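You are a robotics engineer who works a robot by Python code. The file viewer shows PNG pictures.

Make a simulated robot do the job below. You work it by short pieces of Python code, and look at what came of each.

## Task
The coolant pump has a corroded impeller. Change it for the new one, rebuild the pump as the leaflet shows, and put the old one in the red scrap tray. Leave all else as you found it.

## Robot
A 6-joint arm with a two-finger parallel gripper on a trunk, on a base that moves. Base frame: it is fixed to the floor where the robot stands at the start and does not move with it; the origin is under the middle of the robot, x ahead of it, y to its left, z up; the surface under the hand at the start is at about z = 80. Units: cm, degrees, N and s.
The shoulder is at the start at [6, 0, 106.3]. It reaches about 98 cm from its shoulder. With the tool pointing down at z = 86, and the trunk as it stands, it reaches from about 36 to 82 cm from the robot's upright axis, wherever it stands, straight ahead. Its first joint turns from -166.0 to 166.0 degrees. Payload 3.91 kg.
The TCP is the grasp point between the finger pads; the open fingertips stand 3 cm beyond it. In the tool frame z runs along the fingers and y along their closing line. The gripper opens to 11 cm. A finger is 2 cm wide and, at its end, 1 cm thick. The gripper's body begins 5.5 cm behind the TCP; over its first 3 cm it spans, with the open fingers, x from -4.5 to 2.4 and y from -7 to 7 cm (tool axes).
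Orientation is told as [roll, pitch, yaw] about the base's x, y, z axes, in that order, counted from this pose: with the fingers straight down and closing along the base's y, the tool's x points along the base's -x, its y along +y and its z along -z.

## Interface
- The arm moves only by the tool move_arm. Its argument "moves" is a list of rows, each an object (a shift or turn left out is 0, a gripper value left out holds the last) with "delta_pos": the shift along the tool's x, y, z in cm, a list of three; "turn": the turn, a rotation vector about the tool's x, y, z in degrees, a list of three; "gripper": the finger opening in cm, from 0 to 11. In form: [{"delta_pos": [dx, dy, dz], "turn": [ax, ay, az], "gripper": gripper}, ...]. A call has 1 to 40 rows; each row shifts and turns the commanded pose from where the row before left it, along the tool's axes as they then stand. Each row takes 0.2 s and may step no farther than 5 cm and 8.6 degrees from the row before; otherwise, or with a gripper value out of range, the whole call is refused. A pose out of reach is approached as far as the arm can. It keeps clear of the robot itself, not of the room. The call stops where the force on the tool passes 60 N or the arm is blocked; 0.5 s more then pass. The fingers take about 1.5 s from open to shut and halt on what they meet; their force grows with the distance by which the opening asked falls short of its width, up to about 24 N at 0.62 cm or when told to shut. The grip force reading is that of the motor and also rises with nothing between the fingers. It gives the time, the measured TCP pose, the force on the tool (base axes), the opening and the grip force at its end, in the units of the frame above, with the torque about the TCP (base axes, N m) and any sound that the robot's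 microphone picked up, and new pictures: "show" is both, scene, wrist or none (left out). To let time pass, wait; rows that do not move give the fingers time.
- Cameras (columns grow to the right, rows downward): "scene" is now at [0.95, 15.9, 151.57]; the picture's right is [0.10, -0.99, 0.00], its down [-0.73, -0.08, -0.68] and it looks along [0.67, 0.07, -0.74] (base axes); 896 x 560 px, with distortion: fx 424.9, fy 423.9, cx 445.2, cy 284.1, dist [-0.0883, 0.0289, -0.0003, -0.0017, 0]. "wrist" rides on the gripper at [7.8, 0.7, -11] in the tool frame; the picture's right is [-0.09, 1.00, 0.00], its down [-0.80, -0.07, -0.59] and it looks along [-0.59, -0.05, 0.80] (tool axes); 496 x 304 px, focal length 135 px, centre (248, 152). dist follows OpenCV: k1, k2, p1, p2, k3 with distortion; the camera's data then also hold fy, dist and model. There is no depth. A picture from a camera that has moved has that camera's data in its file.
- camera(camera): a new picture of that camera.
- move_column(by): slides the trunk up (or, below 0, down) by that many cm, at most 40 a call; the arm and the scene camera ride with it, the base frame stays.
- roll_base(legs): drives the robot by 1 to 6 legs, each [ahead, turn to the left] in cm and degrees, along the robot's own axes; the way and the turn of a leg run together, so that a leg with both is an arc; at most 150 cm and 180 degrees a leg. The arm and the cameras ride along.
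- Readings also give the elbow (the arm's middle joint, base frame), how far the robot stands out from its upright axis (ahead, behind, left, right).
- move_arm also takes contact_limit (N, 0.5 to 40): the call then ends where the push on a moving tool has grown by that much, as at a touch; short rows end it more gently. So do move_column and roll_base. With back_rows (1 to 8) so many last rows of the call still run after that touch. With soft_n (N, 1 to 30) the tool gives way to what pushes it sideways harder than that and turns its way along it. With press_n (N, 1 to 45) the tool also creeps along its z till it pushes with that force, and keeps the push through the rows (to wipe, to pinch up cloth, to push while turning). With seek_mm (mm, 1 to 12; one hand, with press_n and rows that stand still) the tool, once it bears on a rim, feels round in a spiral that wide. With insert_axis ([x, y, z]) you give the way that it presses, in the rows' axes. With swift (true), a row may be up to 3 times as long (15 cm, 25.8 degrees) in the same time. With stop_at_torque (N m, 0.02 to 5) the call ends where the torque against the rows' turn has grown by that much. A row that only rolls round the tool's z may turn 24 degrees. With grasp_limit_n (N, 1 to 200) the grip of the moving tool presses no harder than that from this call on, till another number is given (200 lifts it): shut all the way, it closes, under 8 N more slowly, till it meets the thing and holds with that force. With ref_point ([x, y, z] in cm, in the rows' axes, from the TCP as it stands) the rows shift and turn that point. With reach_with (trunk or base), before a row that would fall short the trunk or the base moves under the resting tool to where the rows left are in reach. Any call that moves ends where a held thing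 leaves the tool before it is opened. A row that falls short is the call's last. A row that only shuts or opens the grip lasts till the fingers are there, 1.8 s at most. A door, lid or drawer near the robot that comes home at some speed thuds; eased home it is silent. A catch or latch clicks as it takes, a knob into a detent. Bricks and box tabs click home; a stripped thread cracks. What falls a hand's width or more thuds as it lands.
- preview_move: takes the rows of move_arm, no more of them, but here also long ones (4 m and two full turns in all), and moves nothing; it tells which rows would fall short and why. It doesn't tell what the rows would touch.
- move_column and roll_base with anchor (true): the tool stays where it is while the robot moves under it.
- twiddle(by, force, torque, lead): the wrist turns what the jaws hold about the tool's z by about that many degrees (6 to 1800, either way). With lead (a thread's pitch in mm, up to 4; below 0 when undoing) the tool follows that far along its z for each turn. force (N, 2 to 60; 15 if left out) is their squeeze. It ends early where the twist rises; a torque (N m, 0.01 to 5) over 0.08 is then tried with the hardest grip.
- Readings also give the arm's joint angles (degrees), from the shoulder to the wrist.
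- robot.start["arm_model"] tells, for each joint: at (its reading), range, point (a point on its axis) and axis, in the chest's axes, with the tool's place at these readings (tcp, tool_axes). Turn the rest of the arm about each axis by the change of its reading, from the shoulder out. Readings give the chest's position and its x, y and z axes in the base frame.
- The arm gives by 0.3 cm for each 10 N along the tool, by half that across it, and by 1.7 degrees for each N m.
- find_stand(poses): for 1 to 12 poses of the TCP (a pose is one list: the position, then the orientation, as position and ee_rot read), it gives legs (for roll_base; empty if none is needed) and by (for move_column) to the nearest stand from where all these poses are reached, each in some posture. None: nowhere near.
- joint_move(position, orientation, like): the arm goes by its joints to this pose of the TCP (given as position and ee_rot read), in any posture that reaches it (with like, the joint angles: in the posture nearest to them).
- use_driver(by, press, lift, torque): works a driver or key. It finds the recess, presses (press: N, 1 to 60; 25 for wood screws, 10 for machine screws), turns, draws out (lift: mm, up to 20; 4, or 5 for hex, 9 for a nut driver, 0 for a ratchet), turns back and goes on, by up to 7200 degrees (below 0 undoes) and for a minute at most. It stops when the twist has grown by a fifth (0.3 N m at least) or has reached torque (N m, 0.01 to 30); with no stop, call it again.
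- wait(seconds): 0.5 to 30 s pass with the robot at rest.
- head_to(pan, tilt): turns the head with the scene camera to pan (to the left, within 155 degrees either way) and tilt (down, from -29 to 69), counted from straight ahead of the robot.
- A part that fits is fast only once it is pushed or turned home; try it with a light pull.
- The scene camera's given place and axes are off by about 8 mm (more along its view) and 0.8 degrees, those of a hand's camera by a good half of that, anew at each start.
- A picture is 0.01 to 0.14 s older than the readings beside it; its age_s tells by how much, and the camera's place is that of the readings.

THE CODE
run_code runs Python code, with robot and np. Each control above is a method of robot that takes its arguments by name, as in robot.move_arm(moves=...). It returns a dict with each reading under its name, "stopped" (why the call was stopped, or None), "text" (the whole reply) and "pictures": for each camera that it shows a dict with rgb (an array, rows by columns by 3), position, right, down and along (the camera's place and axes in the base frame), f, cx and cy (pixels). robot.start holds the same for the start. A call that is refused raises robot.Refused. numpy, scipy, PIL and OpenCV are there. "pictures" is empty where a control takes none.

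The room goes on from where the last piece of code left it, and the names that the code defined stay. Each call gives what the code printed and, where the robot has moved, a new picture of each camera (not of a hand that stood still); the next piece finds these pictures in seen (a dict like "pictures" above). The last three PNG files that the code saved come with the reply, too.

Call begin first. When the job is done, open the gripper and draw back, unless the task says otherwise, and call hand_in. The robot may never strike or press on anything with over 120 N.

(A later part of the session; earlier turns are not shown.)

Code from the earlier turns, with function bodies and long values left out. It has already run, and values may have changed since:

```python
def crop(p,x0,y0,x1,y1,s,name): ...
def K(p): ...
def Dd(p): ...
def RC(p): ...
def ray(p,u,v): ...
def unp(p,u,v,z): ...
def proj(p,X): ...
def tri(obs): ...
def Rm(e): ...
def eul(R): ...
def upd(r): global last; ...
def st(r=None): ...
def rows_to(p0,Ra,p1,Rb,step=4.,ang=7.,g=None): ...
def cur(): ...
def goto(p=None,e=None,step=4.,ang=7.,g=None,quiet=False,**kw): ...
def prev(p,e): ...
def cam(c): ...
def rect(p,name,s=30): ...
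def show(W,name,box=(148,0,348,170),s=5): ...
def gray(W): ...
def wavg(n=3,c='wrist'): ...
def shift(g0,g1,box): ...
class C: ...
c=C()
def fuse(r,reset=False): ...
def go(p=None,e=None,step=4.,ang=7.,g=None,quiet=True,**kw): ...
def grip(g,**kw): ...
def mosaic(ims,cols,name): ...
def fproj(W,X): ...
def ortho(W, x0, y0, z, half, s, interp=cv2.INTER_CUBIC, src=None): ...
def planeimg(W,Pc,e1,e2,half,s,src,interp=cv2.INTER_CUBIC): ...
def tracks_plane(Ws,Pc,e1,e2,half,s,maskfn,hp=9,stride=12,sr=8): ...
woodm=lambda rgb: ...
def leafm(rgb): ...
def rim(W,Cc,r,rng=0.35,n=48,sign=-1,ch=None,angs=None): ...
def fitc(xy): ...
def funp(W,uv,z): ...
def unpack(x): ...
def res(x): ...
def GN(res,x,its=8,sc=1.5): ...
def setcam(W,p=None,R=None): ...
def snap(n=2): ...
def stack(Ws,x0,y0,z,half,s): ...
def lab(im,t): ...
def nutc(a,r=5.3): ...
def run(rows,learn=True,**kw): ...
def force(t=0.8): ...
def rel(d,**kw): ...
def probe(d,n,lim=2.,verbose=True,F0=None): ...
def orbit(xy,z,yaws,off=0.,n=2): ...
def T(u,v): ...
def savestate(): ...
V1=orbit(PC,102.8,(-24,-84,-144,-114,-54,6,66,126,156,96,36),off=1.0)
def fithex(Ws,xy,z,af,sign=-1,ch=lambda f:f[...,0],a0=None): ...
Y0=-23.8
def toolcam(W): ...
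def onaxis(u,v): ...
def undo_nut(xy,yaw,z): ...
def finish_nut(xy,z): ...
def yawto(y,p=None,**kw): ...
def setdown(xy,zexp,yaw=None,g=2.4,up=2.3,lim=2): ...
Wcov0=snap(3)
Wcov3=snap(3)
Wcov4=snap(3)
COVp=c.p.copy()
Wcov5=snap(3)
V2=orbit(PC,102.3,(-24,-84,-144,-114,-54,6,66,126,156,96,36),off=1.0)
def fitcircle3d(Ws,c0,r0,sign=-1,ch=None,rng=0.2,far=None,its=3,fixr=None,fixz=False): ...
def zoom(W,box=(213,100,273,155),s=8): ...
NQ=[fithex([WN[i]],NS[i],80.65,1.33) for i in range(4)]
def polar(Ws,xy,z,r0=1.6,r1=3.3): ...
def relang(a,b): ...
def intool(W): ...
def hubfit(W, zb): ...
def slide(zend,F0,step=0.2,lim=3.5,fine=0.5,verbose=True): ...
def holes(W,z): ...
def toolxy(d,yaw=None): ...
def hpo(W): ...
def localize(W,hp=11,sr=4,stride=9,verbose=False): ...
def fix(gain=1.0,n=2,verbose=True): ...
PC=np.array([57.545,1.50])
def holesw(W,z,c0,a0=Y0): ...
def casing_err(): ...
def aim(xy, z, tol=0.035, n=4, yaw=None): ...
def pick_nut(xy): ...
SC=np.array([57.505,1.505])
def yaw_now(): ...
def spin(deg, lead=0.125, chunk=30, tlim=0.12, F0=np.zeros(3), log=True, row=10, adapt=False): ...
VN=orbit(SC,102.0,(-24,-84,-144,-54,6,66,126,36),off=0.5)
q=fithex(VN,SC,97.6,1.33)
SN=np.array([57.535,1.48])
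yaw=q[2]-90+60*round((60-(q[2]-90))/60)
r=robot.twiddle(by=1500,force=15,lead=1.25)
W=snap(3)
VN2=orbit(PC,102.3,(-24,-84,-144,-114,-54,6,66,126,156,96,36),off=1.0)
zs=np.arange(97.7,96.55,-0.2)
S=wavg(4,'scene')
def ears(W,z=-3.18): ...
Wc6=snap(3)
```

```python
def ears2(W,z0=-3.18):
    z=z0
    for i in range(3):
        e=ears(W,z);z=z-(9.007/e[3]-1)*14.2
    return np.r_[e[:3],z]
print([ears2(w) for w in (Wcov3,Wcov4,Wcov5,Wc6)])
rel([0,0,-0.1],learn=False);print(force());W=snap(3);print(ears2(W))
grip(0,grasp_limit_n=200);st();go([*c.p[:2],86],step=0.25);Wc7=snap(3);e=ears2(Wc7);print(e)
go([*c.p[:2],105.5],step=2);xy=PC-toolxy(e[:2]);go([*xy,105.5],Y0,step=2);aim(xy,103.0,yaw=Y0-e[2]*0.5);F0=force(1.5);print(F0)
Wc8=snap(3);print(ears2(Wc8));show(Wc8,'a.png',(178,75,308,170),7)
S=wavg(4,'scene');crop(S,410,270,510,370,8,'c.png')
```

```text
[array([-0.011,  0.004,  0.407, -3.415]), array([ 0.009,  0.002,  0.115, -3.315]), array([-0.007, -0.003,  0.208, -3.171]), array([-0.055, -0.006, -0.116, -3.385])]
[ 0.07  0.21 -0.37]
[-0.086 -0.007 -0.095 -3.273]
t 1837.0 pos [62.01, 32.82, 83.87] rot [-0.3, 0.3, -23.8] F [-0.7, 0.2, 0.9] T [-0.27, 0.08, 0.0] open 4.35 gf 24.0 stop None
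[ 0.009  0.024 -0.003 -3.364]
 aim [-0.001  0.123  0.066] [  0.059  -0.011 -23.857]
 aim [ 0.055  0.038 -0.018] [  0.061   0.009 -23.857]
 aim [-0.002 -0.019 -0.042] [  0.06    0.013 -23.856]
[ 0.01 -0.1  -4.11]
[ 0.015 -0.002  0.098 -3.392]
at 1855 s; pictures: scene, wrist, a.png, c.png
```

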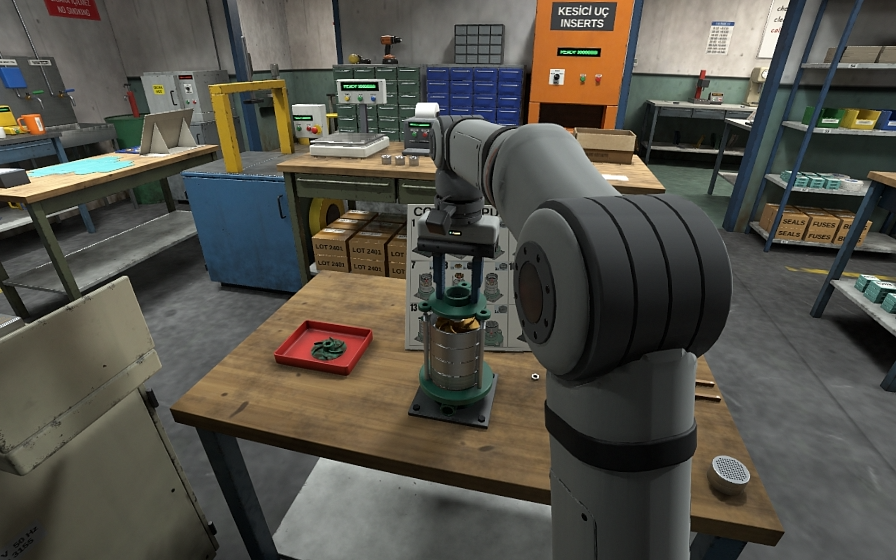

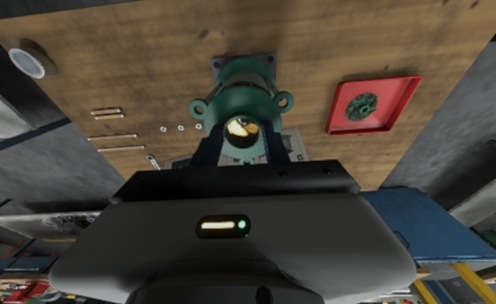

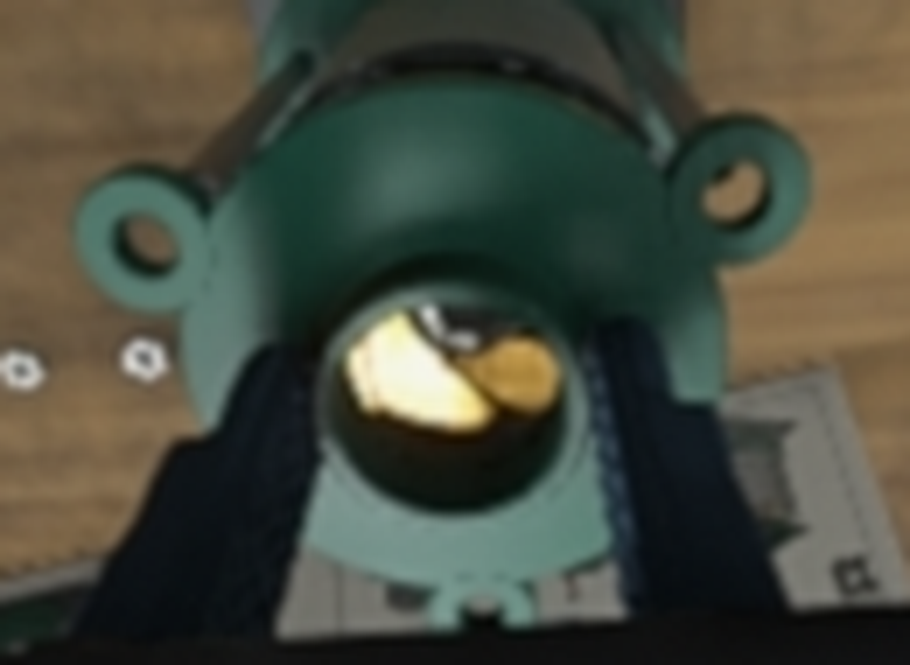

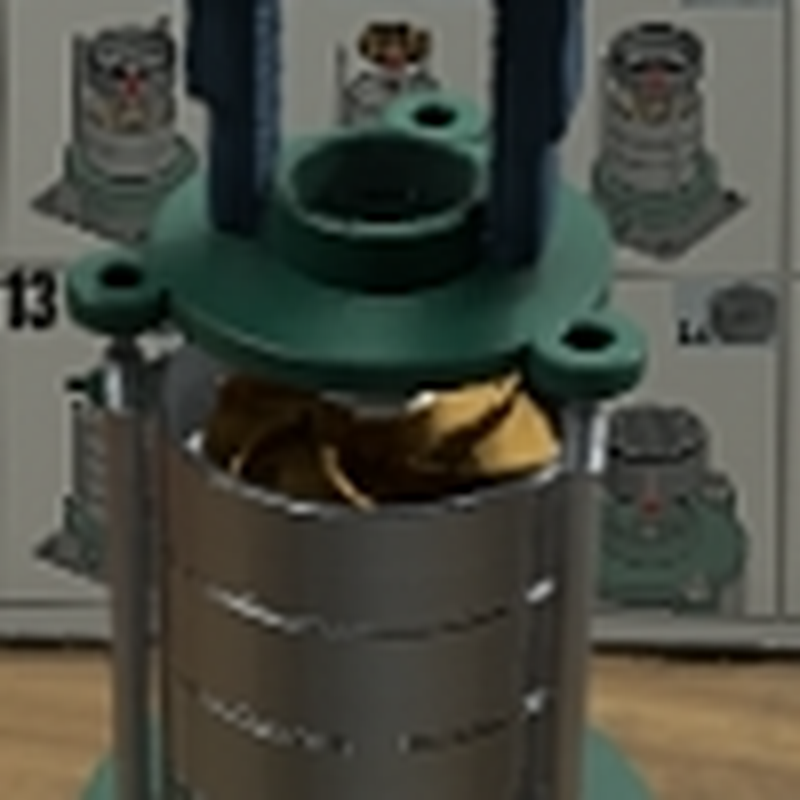

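```python
F=slide(100.0,F0,step=0.15,lim=6,fine=0.6)
W=snap(3);print(localize(W)[0],ears2(W));show(W,'a.png',(178,75,308,170),7)
S=wavg(4,'scene');crop(S,410,280,510,380,8,'c.png')
```

```text
[ 57.527   1.481 102.85 ] [-0.35  0.56  0.14] [57.61, 1.4, 102.94]
[ 57.527   1.481 102.7  ] [-0.29  0.22 -0.07] [57.5, 1.51, 102.71]
[ 57.527   1.481 102.55 ] [-0.15  0.44  0.41] [57.52, 1.44, 102.51]
[ 57.527   1.481 102.4  ] [-0.12  0.41  0.18] [57.57, 1.42, 102.47]
[ 57.527   1.481 102.25 ] [0.26 0.02 0.14] [57.47, 1.39, 102.38]
[ 57.527   1.481 102.1  ] [0.36 0.11 0.07] [57.51, 1.48, 102.17]
[ 57.527   1.481 101.95 ] [ 0.26 -0.02 -0.03] [57.45, 1.48, 101.99]
[ 57.527   1.481 101.8  ] [-0.51  0.04  0.38] [57.53, 1.44, 101.93]
[ 57.527   1.481 101.65 ] [0.46 0.29 0.11] [57.61, 1.51, 101.76]
[ 57.527   1.481 101.5  ] [-0.32  0.11 -0.25] [57.57, 1.38, 101.61]
[ 57.527   1.481 101.35 ] [-0.31 -0.21  0.  ] [57.7, 1.4, 101.48]
[ 57.527   1.481 101.2  ] [0.5  0.2  0.08] [57.5, 1.49, 101.17]
[ 57.527   1.481 101.05 ] [-0.26  0.23  0.19] [57.48, 1.56, 101.22]
[ 57.527   1.481 100.9  ] [-0.17  0.07  0.04] [57.56, 1.38, 101.03]
[ 57.527   1.481 100.75 ] [0.09 0.06 0.24] [57.56, 1.34, 100.89]
[ 57.527   1.481 100.67 ] [-0.13  0.06 -0.03] [57.56, 1.34, 100.9]
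[ 57.527   1.481 100.59 ] [-0.12  0.27  0.05] [57.43, 1.35, 100.72]
[ 57.527   1.481 100.51 ] [-0.12  0.32 -0.21] [57.56, 1.36, 100.59]
[ 57.527   1.481 100.43 ] [0.05 0.1  0.35] [57.58, 1.53, 100.52]
[ 57.527   1.481 100.35 ] [-0.2  -0.31  0.73] [57.57, 1.49, 100.42]
[ 57.527   1.481 100.27 ] [-0.48  0.04  1.76] [57.58, 1.49, 100.42]
[ 57.527   1.481 100.19 ] [-0.37  0.24  4.06] [57.59, 1.49, 100.4]
[ 57.527   1.481 100.11 ] [ 0.2  -0.02  7.14] [57.58, 1.49, 100.4]
[ 57.486   1.446 100.324] [ 0.038  0.009 -0.392 -3.218]
at 1880 s; pictures: scene, wrist, a.png, c.png
```

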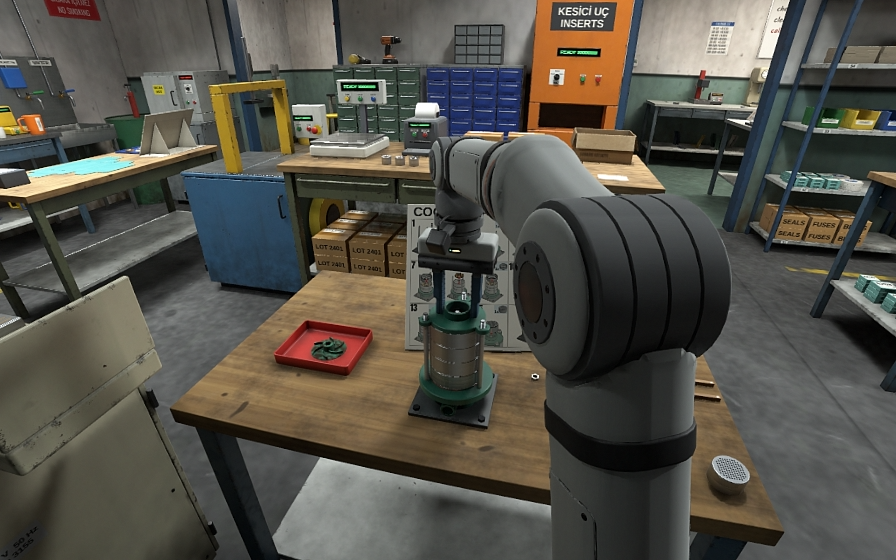

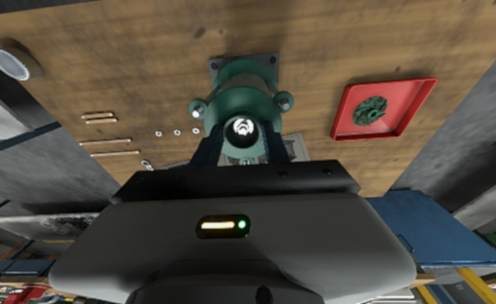

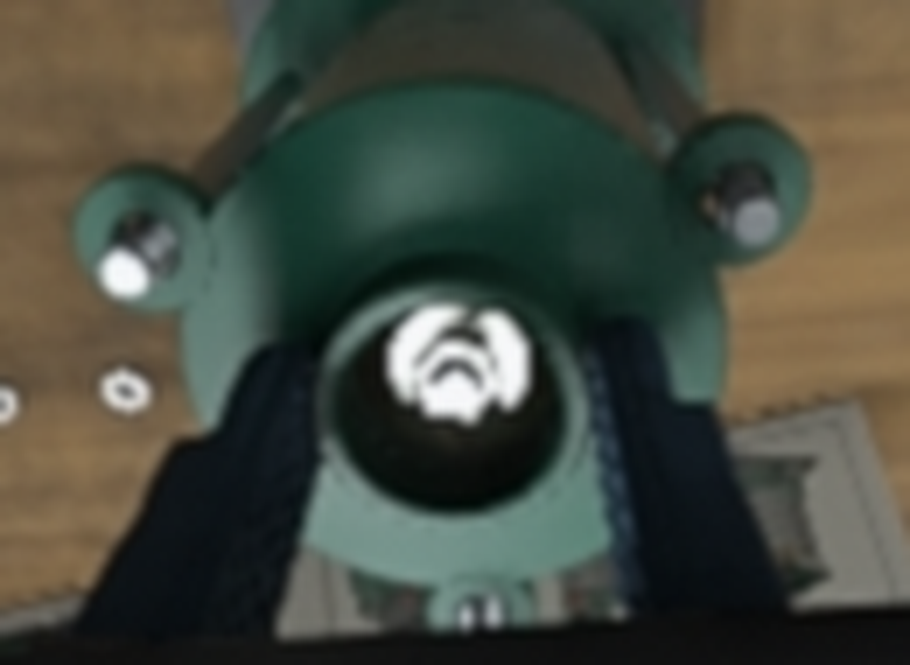

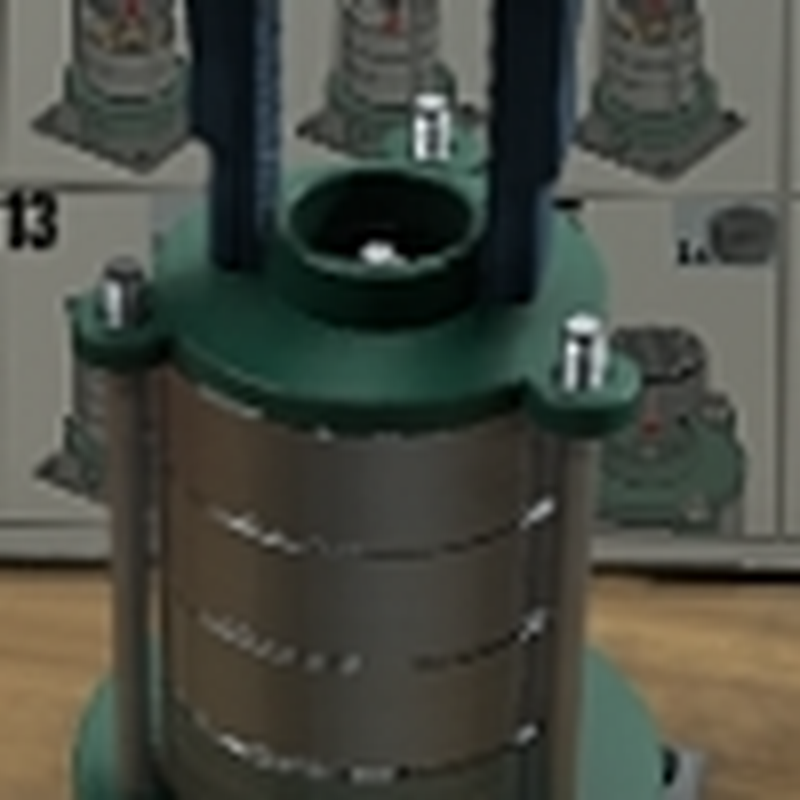

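```python
rel([0,0,0.08],learn=False);grip(4.8);grip(5.6);go([*c.p[:2],102.3],step=0.5,contact_limit=3);Wc9=fix(0.8);localize(Wcov0)
mosaic([ortho(w,*PC,97.15,7,40) for w in (Wcov0,Wc9)],2,'a.png')
NPm=[np.array([62.29,-0.59]),np.array([56.97,6.66]),np.array([53.38,-1.59])]
def place_nut(xy0,hn,ztop=101.95,zend=100.4):
    global F0
    go([*c.p[:2],104.5]);xy=xy0-toolxy([hn[0],0]);go([*xy,104.5],Y0);aim(xy,ztop);F0=force(1.5)
    F=slide(zend,F0,step=0.1,lim=2.0,fine=0.5)
    W=snap(3);print(localize(W)[0]);c.yaw=eul(c.R)[2];return W
hn=pick_nut(NQ[0][:2])
W=place_nut(NPm[0],hn);show(W,'c.png',(208,100,278,160),10)
```

```text
fix n 410 d [-0.023  0.006 -0.003 -0.076  0.106 -0.096] sd [0.005 0.007 0.003] res 0.59
 nut [ 59.17  -14.117   6.719   1.368  11.777]
 table at 82.95569696969694 [ 59.174 -14.118  82.896  -0.22   -0.23    1.97 ]
 in tool [-0.045 -0.029 28.807  1.365 13.21 ]
 in tool [ 0.044 -0.021 27.934  1.359 13.367]
 in tool [ 0.017  0.076 29.407  1.377 13.198]
t 1903.3 pos [59.25, -14.12, 83.08] rot [0.2, 0.3, -23.4] F [0.1, -0.7, 0.4] T [-0.03, 0.0, 0.0] open 1.23 gf 23.8 stop None
 held [-0.013 -0.011 29.326  1.349 12.461]
 aim [-0.017 -0.023  0.043] [  0.199  -0.343 -23.915]
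[ 62.302  -0.595 101.85 ] [-0.39  0.08  0.34] [62.29, -0.72, 101.82]
[ 62.302  -0.595 101.75 ] [ 0.18 -0.31 -0.18] [62.36, -0.48, 101.83]
[ 62.302  -0.595 101.65 ] [-0.2   0.13 -0.14] [62.34, -0.6, 101.7]
[ 62.302  -0.595 101.55 ] [-0.38 -0.11  0.13] [62.3, -0.59, 101.57]
[ 62.302  -0.595 101.45 ] [0.36 0.06 0.27] [62.28, -0.58, 101.51]
[ 62.302  -0.595 101.35 ] [ 0.01 -0.01 -0.09] [62.39, -0.69, 101.44]
[ 62.302  -0.595 101.25 ] [-0.08 -0.14 -0.08] [62.23, -0.63, 101.26]
[ 62.302  -0.595 101.15 ] [-0.02  0.01  0.14] [62.25, -0.63, 101.23]
[ 62.302  -0.595 101.05 ] [-0.23  0.03  0.21] [62.3, -0.64, 101.07]
[ 62.302  -0.595 100.95 ] [-0.4   0.14  0.12] [62.29, -0.62, 100.94]
[ 62.302  -0.595 100.87 ] [-0.26 -0.34  0.02] [62.29, -0.62, 100.94]
[ 62.302  -0.595 100.79 ] [-0.51  0.11  0.36] [62.33, -0.63, 100.85]
[ 62.302  -0.595 100.71 ] [-0.45  0.25  2.94] [62.33, -0.63, 100.85]
[ 62.264  -0.569 100.822]
at 1927 s; pictures: scene, wrist, a.png, b.png, c.png
```

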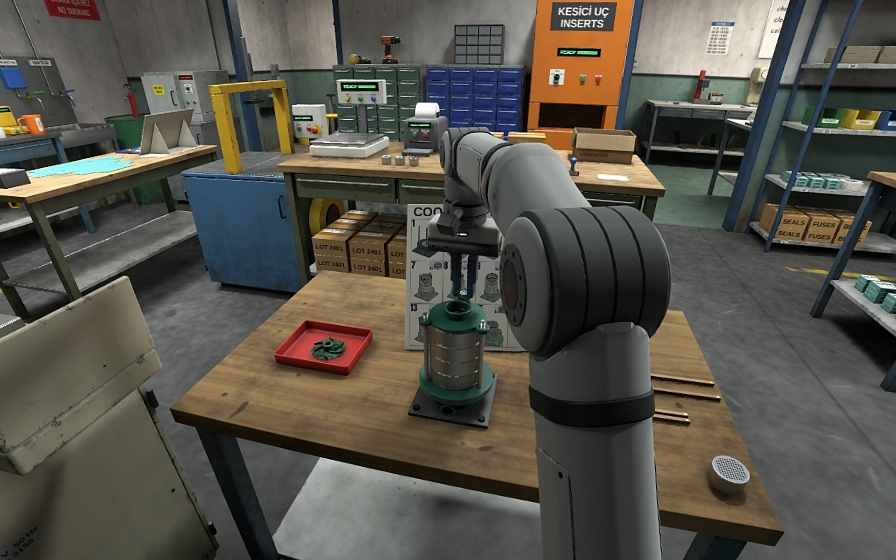

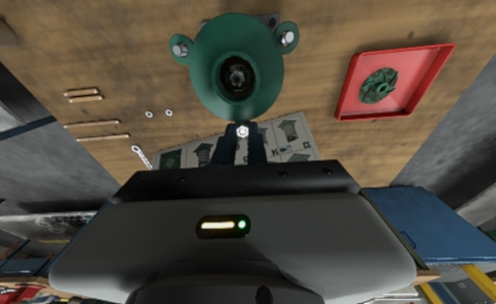

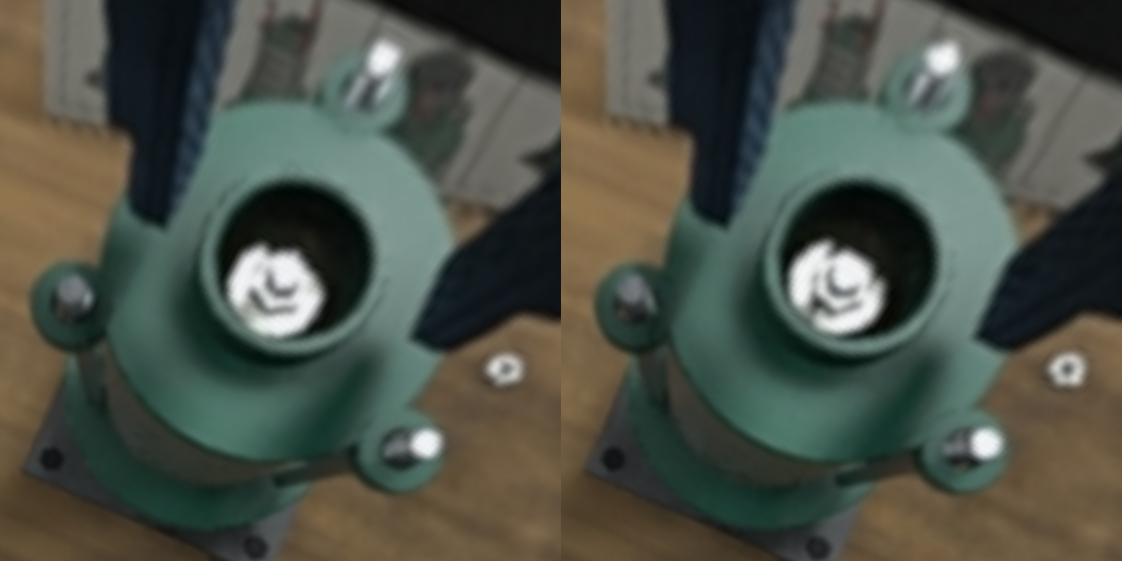

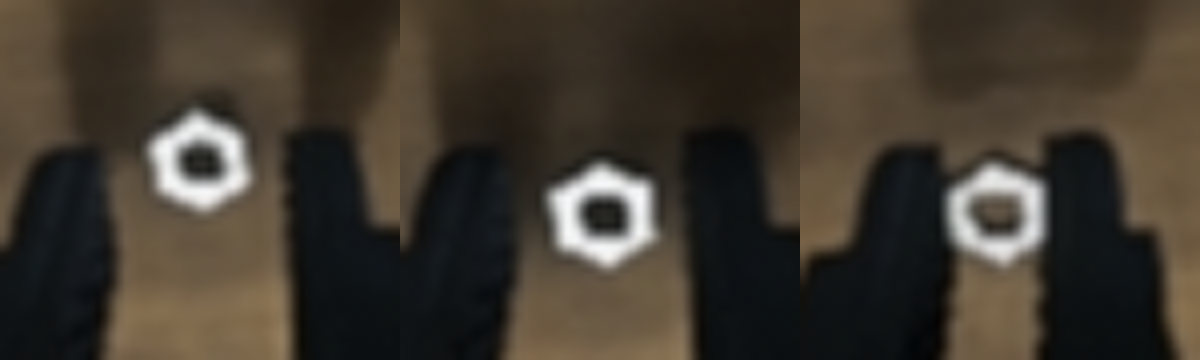

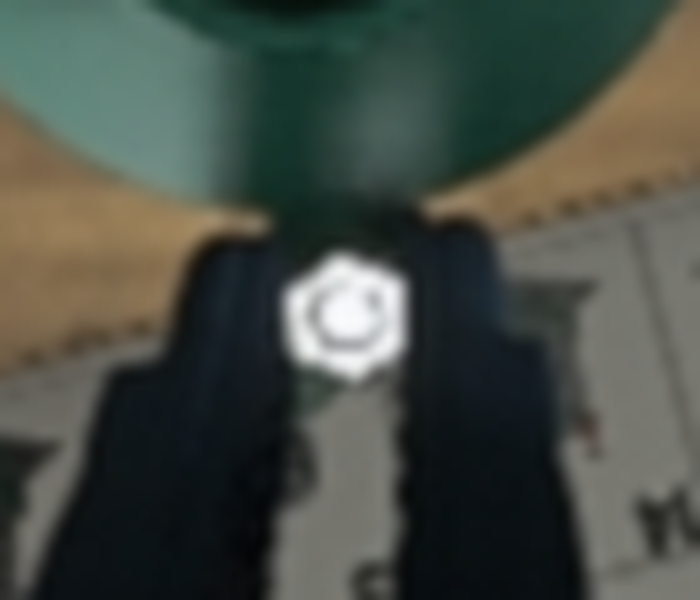

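```python
def pulltest():
    z0=c.p[2];L=probe([0,0,0.06],6,4.5,F0=F0,verbose=False);ok=L[-1,5]<-3
    print(' pull',L[:,5].round(1),ok);go([*c.p[:2],z0],learn=False);return ok
def start_nut():
    for k in range(3):
        d=120 if k==0 else 240
        if spin(d,chunk=60,F0=F0)<d: return False
        if k>0 and pulltest(): return True
        grip(2.3);spin(-240,lead=0,chunk=240,row=20,log=False);grip(0,grasp_limit_n=200)
        if force(0.6)[2]-F0[2]<1: rel([0,0,-0.05],learn=False)
    return False
ok=start_nut();print(ok)
W=snap(3);show(W,'c.png',(208,100,278,160),10)
```

```text
60 [-0.3 -0.5  2.5] Tz 0.02 z 100.83 yaw -83.6 -83.8 op 1.23 []
120 [-0.4 -0.3  0.8] Tz -0.01 z 100.81 yaw -143.6 -143.8 op 1.23 []
60 [-0.3 -0.1  0.5] Tz -0.015 z 100.74 yaw 36.3 36.2 op 1.24 []
120 [-0.6  0.2  0.4] Tz 0.0 z 100.8 yaw -23.7 -23.8 op 1.24 []
180 [-0.5 -0.2  0.6] Tz 0.02 z 100.78 yaw -83.9 -83.8 op 1.24 []
240 [-1.2 -0.5  0.1] Tz 0.005 z 100.76 yaw -143.9 -143.8 op 1.24 []
 pull [-0.  -0.3  0.  -0.2 -2.4 -5.2] True
True
at 1952 s; pictures: scene, wrist, c.png
```

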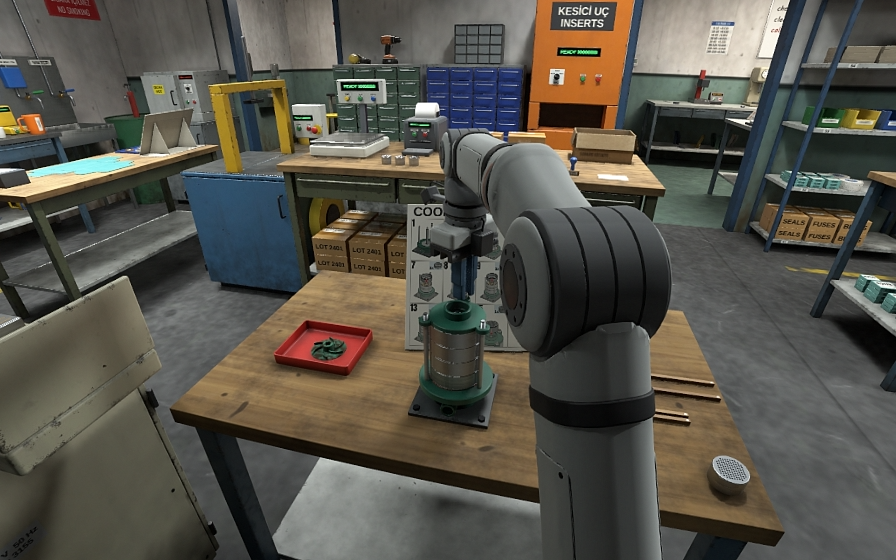

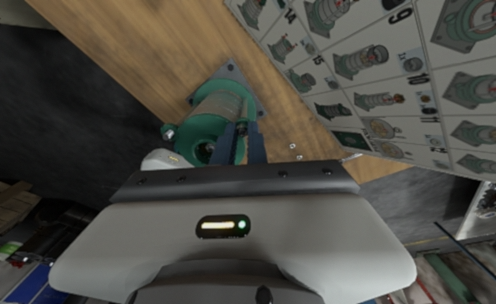

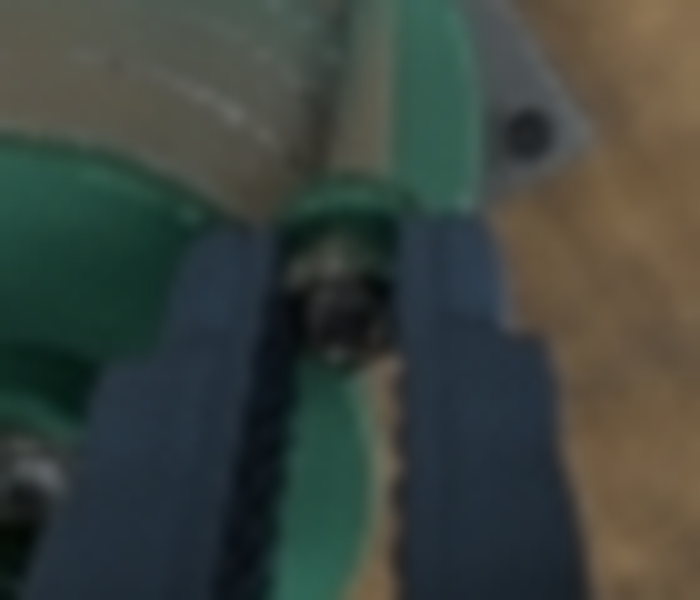

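```python
def rundown(by):
    grip(2.3);spin(-240,lead=0,chunk=240,row=20,log=False);rel([0,0,0.06],learn=False);grip(0,grasp_limit_n=15);st()
    r=robot.twiddle(by=by,force=15,lead=1.25);fuse(r,True);st();print(r['text'].split('head pan')[1]);return r
rundown(840)
def leave():
    grip(2.4);go([*c.p[:2],102.5],step=0.5,contact_limit=3);yawto(Y0);fix(0.8)
leave()
hn=pick_nut(NQ[1][:2])
W=place_nut(NPm[1],hn);show(W,'c.png',(208,100,278,160),10)
```

```text
t 1957.4 pos [62.38, -0.61, 100.77] rot [0.3, -0.1, 96.3] F [-1.7, 0.3, 0.7] T [-0.01, 0.0, 0.03] open 1.23 gf 12.7 stop None
t 2002.5 pos [62.33, -0.61, 100.43] rot [-0.4, -0.5, -23.8] F [0.8, -0.1, -0.2] T [-0.02, 0.01, -0.03] open 2.14 gf 0.1 stop None
, tilt: [-10.1, 28.0]
fingers rolled: 840.0
strokes: 6
  fix n 355 d [-0.093  0.12  -0.089  0.176  0.073 -0.09 ] sd [0.006 0.008 0.003] res 0.55
 nut [ 57.17  -18.719   6.162   1.377  11.654]
 table at 82.9017575757576 [ 57.178 -18.717  82.826   1.04   -0.36    2.5  ]
 in tool [ 0.068 -0.033 30.     1.367 11.854]
 in tool [ 0.042  0.068 31.072  1.369 12.422]
 in tool [-0.023 -0.057 30.07   1.38  12.658]
t 2025.9 pos [57.52, -18.62, 83.08] rot [-0.1, -0.1, -24.0] F [-0.6, 1.0, 0.9] T [0.0, 0.02, 0.0] open 1.22 gf 23.8 stop None
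 held [-0.015 -0.021 28.477  1.356 13.107]
 aim [0.098 0.093 0.007] [ -0.003   0.028 -23.935]
 aim [-0.02  -0.026 -0.074] [  0.007   0.009 -23.938]
[ 56.984   6.654 101.85 ] [-0.12  0.19 -0.1 ] [57.08, 6.55, 101.86]
[ 56.984   6.654 101.75 ] [0.18 0.1  0.08] [57.07, 6.8, 101.81]
[ 56.984   6.654 101.65 ] [ 0.2  -0.05  0.23] [57.07, 6.8, 101.81]
[ 56.984   6.654 101.55 ] [ 0.06  0.05 -0.29] [56.91, 6.6, 101.62]
[ 56.984   6.654 101.45 ] [-0.22 -0.08  0.17] [56.91, 6.6, 101.63]
[ 56.984   6.654 101.35 ] [ 0.33  0.02 -0.21] [57.03, 6.61, 101.5]
[ 56.984   6.654 101.25 ] [ 0.24 -0.1  -0.06] [56.95, 6.71, 101.26]
[ 56.984   6.654 101.15 ] [ 0.1   0.02 -0.29] [57.07, 6.66, 101.25]
[ 56.984   6.654 101.05 ] [-0.03 -0.21 -0.05] [56.97, 6.71, 101.04]
[ 56.984   6.654 100.95 ] [-0.02  0.19 -0.09] [56.96, 6.73, 101.01]
[ 56.984   6.654 100.87 ] [-0.05  0.2  -0.2 ] [56.96, 6.73, 101.01]
[ 56.984   6.654 100.79 ] [ 0.12 -0.84  0.16] [57.08, 6.55, 100.85]
[ 56.984   6.648 100.71 ] [-0.02 -0.77  0.07] [57.08, 6.55, 100.86]
[ 56.984   6.643 100.63 ] [-0.71 -1.61  1.23] [56.99, 6.57, 100.66]
[ 56.979   6.633 100.55 ] [-0.1  -0.48  2.75] [56.99, 6.57, 100.66]
[ 56.98    6.611 100.735]
at 2054 s; pictures: scene, wrist, b.png, c.png
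```

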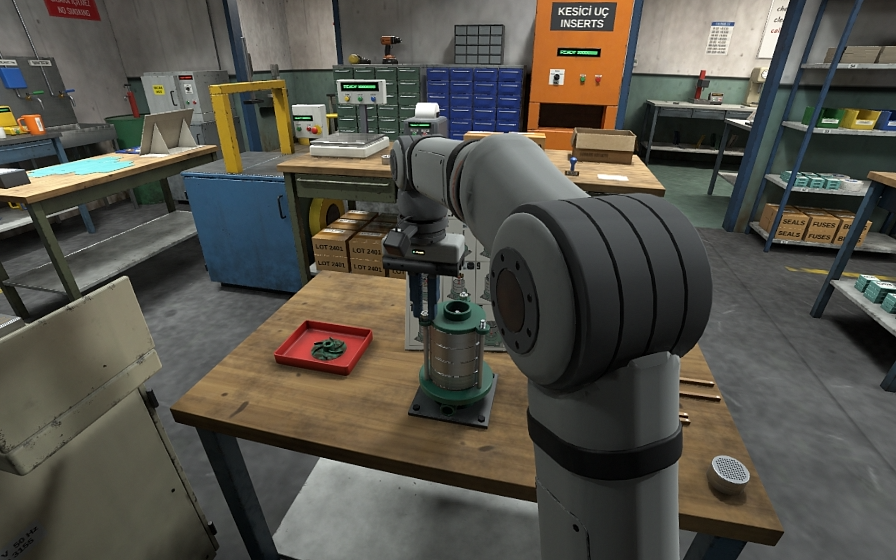

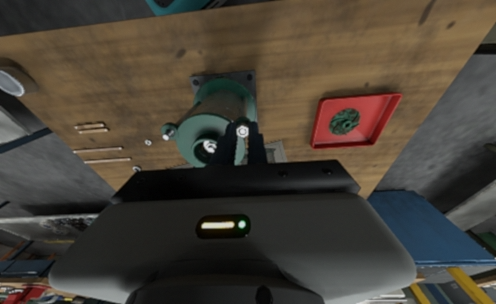

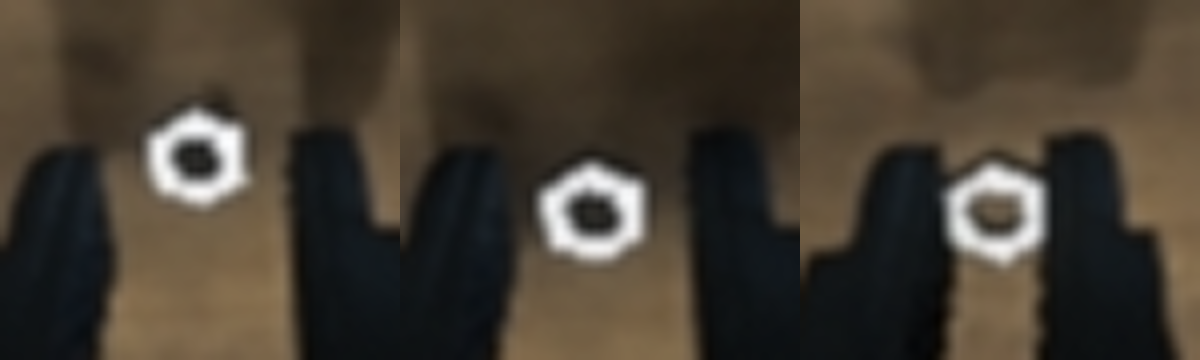

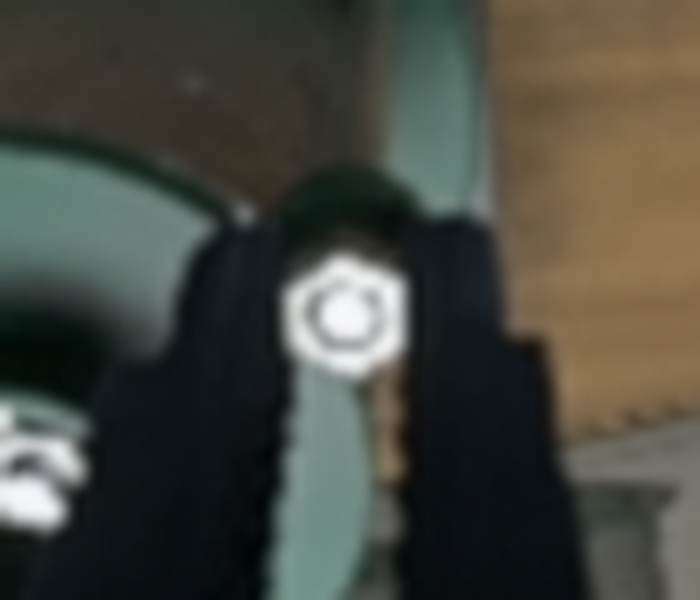

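```python
ok=start_nut();print(ok)
if ok:
    r=rundown(840);leave()
    hn=pick_nut(NQ[2][:2])
    W=place_nut(NPm[2],hn);show(W,'c.png',(208,100,278,160),10)
```

```text
60 [-0.2 -0.3  2.8] Tz 0.005 z 100.64 yaw -83.5 -83.8 op 1.22 []
120 [ 0.2 -0.4  2.7] Tz 0.005 z 100.83 yaw -143.8 -143.8 op 1.22 []
60 [-0.3 -0.4  0.5] Tz -0.01 z 100.68 yaw 36.4 36.2 op 1.24 []
120 [ 2.4 -0.5  0.7] Tz 0.005 z 100.62 yaw -24.1 -23.8 op 1.24 []
180 [-0.1 -0.   0.3] Tz 0.01 z 100.6 yaw -83.6 -83.8 op 1.24 []
240 [-0.3  0.   0.2] Tz -0.005 z 100.42 yaw -143.8 -143.8 op 1.24 []
 pull [-0.  -0.1 -0.1 -2. ] False
60 [-0.4  0.2  0.4] Tz 0.005 z 100.56 yaw 36.2 36.2 op 1.22 []
120 [-0.3 -0.4  0.5] Tz -0.02 z 100.54 yaw -23.7 -23.8 op 1.22 []
180 [-0.4 -0.   0.2] Tz -0.005 z 100.54 yaw -84.0 -83.8 op 1.22 []
240 [-0.8 -0.  -0.1] Tz 0.015 z 100.52 yaw -143.7 -143.8 op 1.22 []
 pull [-0.2  0.  -2.2 -5.7] True
True
t 2101.0 pos [57.0, 6.68, 100.57] rot [0.1, 0.2, 96.4] F [-0.3, -0.2, 0.2] T [0.02, -0.01, -0.02] open 1.26 gf 12.5 stop None
t 2153.4 pos [57.01, 6.68, 100.24] rot [-0.2, -0.3, 1.6] F [0.4, 0.0, 0.4] T [0.0, -0.02, 0.0] open 2.16 gf 0.0 stop it turns too hard, or the strokes slip, at about 0.09 N m
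, tilt: [-10.1, 28.0]
fingers rolled: 800.0
strokes: 7
stopped: it turns too hard, or the strokes slip, at about 0.09 N m
  fix n 421 d [-0.086 -0.055 -0.063  0.204 -0.126 -0.124] sd [0.006 0.007 0.003] res 0.62
 nut [ 55.226 -23.196   5.567   1.374  12.68 ]
 table at 82.86212121212125 [ 55.226 -23.203  82.83    0.53   -0.35    1.06 ]
 in tool [ 0.104  0.001 31.009  1.39  11.899]
 in tool [ 0.005 -0.037 30.001  1.373 12.816]
t 2177.0 pos [55.2, -23.31, 83.07] rot [-0.2, -0.1, -24.3] F [0.3, 0.6, -0.1] T [-0.01, -0.01, -0.03] open 1.24 gf 23.8 stop None
 held [ 0.001 -0.026 28.165  1.357 13.165]
 aim [-0.03   0.023  0.034] [  0.181  -0.053 -23.941]
 aim [-0.051  0.039 -0.005] [  0.185  -0.055 -23.935]
 aim [0.018 0.002 0.028] [ -0.392   0.25  -23.951]
[ 53.379  -1.59  101.85 ] [-0.21 -0.01  0.38] [53.31, -1.62, 101.96]
[ 53.379  -1.59  101.75 ] [-0.22 -0.01  0.05] [53.41, -1.57, 101.87]
[ 53.379  -1.59  101.65 ] [-0.32  0.07 -0.23] [53.45, -1.76, 101.61]
[ 53.379  -1.59  101.55 ] [-0.26 -0.16 -0.38] [53.44, -1.76, 101.61]
[ 53.379  -1.59  101.45 ] [-0.08  0.24 -0.12] [53.45, -1.68, 101.6]
[ 53.379  -1.59  101.35 ] [-0.26  0.11 -0.26] [53.37, -1.73, 101.46]
[ 53.379  -1.59  101.25 ] [-0.09  0.12  0.13] [53.44, -1.85, 101.29]
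[ 53.379  -1.59  101.15 ] [-0.24 -0.19 -0.02] [53.39, -1.63, 101.16]
[ 53.379  -1.59  101.05 ] [-0.22  0.05 -0.22] [53.43, -1.62, 100.96]
[ 53.379  -1.59  100.95 ] [-0.14  0.21 -0.25] [53.39, -1.6, 100.96]
[ 53.379  -1.59  100.87 ] [-0.41 -0.22 -0.28] [53.39, -1.6, 100.97]
[ 53.379  -1.59  100.79 ] [-1.72 -0.86 -1.48] [53.39, -1.54, 100.83]
[ 53.368  -1.595 100.71 ] [-0.52 -0.05  0.3 ] [53.39, -1.54, 100.83]
[ 53.368  -1.595 100.63 ] [-0.26 -0.06  3.08] [53.39, -1.54, 100.83]
[ 53.356  -1.598 100.713]
at 2207 s; pictures: scene, wrist, b.png, c.png
```

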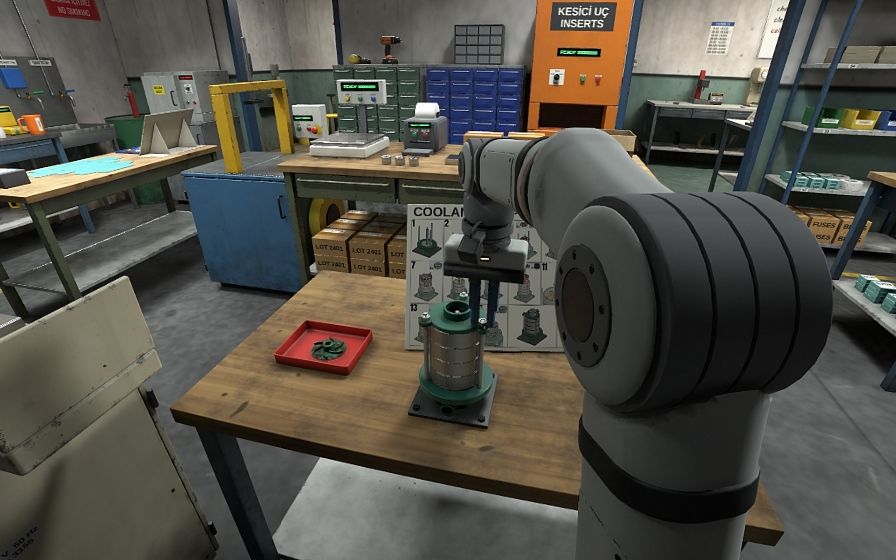

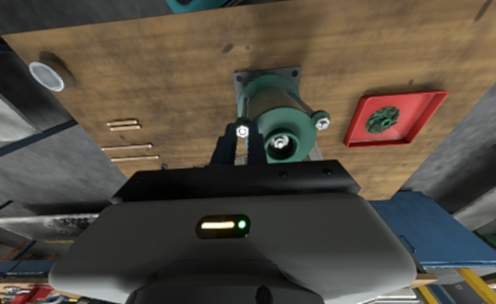

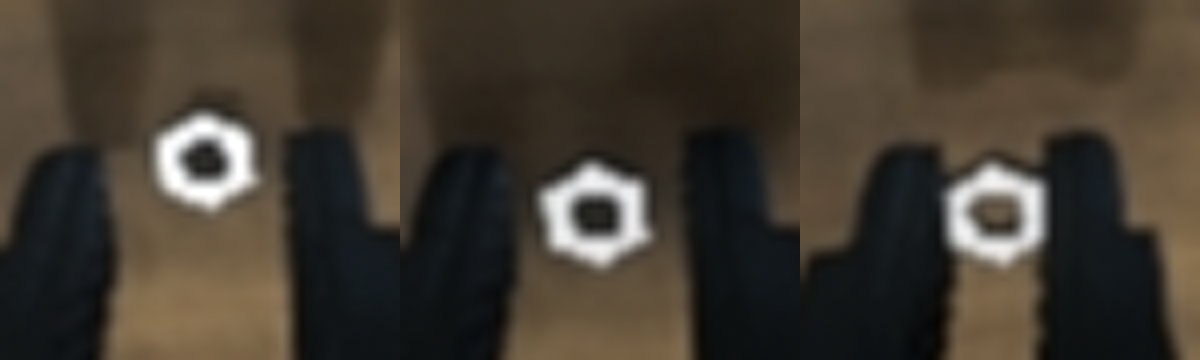

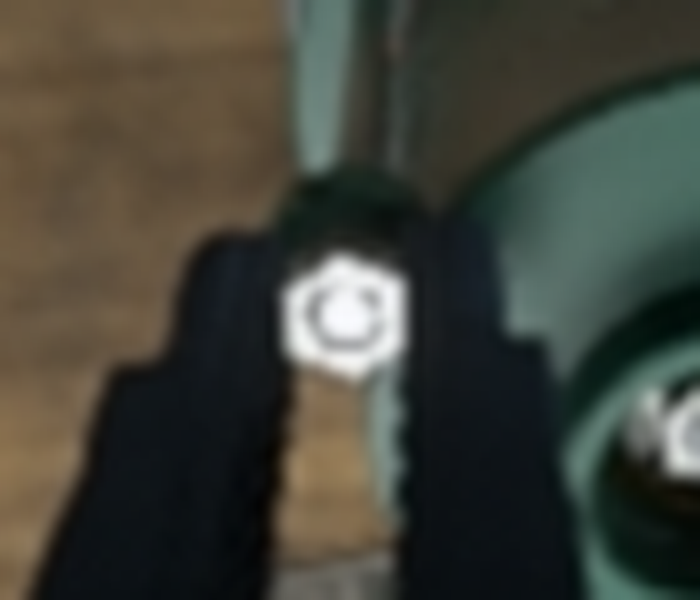

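```python
ok=start_nut();print(ok)
if ok:
    r=rundown(1400);leave()
    go([*PC,102.8],Y0);grip(11)
    V10=orbit(PC,102.8,(-24,-84,-144,-114,-54,6,66,126,156,96,36),off=1.0)
    for w in V10: localize(w)
    mosaic([lab(stack(V,*p_,z,1.4,60),z) for V in (V1,V10) for p_ in NPm for z in (98.3,98.1,97.9,97.7,97.5,97.1)],6,'a.png')
    for V in (V1,V10):
        for p_ in NPm:
            R_=[fithex(V,p_,z,1.33) for z in (97.6,97.7,97.8,97.9,98.0)];print(np.array(R_)[:,4].round(2),R_[2])
```

```text
60 [-0.3 -0.4  2.9] Tz 0.045 z 100.8 yaw -83.7 -83.8 op 1.24 []
120 [-0.4  0.2  0.2] Tz 0.02 z 100.78 yaw -143.3 -143.8 op 1.24 []
60 [-2.9  0.4  0.5] Tz -0.005 z 100.61 yaw 36.2 36.2 op 1.21 []
120 [-0.5 -0.2  0.7] Tz -0.005 z 100.59 yaw -23.8 -23.8 op 1.21 []
180 [-0.8 -0.1  0.3] Tz 0.01 z 100.71 yaw -83.7 -83.8 op 1.21 []
240 [-0.5  0.2  0.4] Tz 0.01 z 100.69 yaw -143.8 -143.8 op 1.21 []
 pull [ 0.6  0.  -2.8 -3.  -5.8] True
True
t 2236.3 pos [53.31, -1.59, 100.62] rot [0.2, 0.1, 96.5] F [-0.7, -0.1, 0.9] T [0.02, 0.03, -0.03] open 1.26 gf 13.8 stop None
t 2306.2 pos [53.41, -1.65, 100.25] rot [-0.2, 0.0, -33.7] F [-0.4, -0.2, 0.8] T [-0.02, 0.0, 0.02] open 2.12 gf 0.0 stop it turns too hard, or the strokes slip, at about 0.16 N m
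, tilt: [-10.1, 28.0]
fingers rolled: 1110.0
strokes: 9
stopped: it turns too hard, or the strokes slip, at about 0.16 N m
  fix n 406 d [-0.059  0.132 -0.031  0.039  0.003 -0.057] sd [0.003 0.006 0.003] res 0.42
[8.74 9.56 9.74 9.19 7.95] [62.287 -0.585  6.229  1.336  9.743]
[7.48 8.01 8.01 7.41 6.27] [56.965  6.659  6.194  1.331  8.013]
[7.43 7.8  7.63 6.95 5.95] [53.387 -1.577  6.569  1.326  7.626]
[8.06 9.13 9.68 9.5  8.65] [62.305 -0.573  6.266  1.341  9.681]
[7.66 8.01 7.82 7.08 5.93] [56.964  6.657 48.298  1.34   7.816]
[7.45 7.67 7.41 6.71 5.78] [53.374 -1.58   8.41   1.324  7.412]
at 2338 s; pictures: scene, wrist, a.png
```

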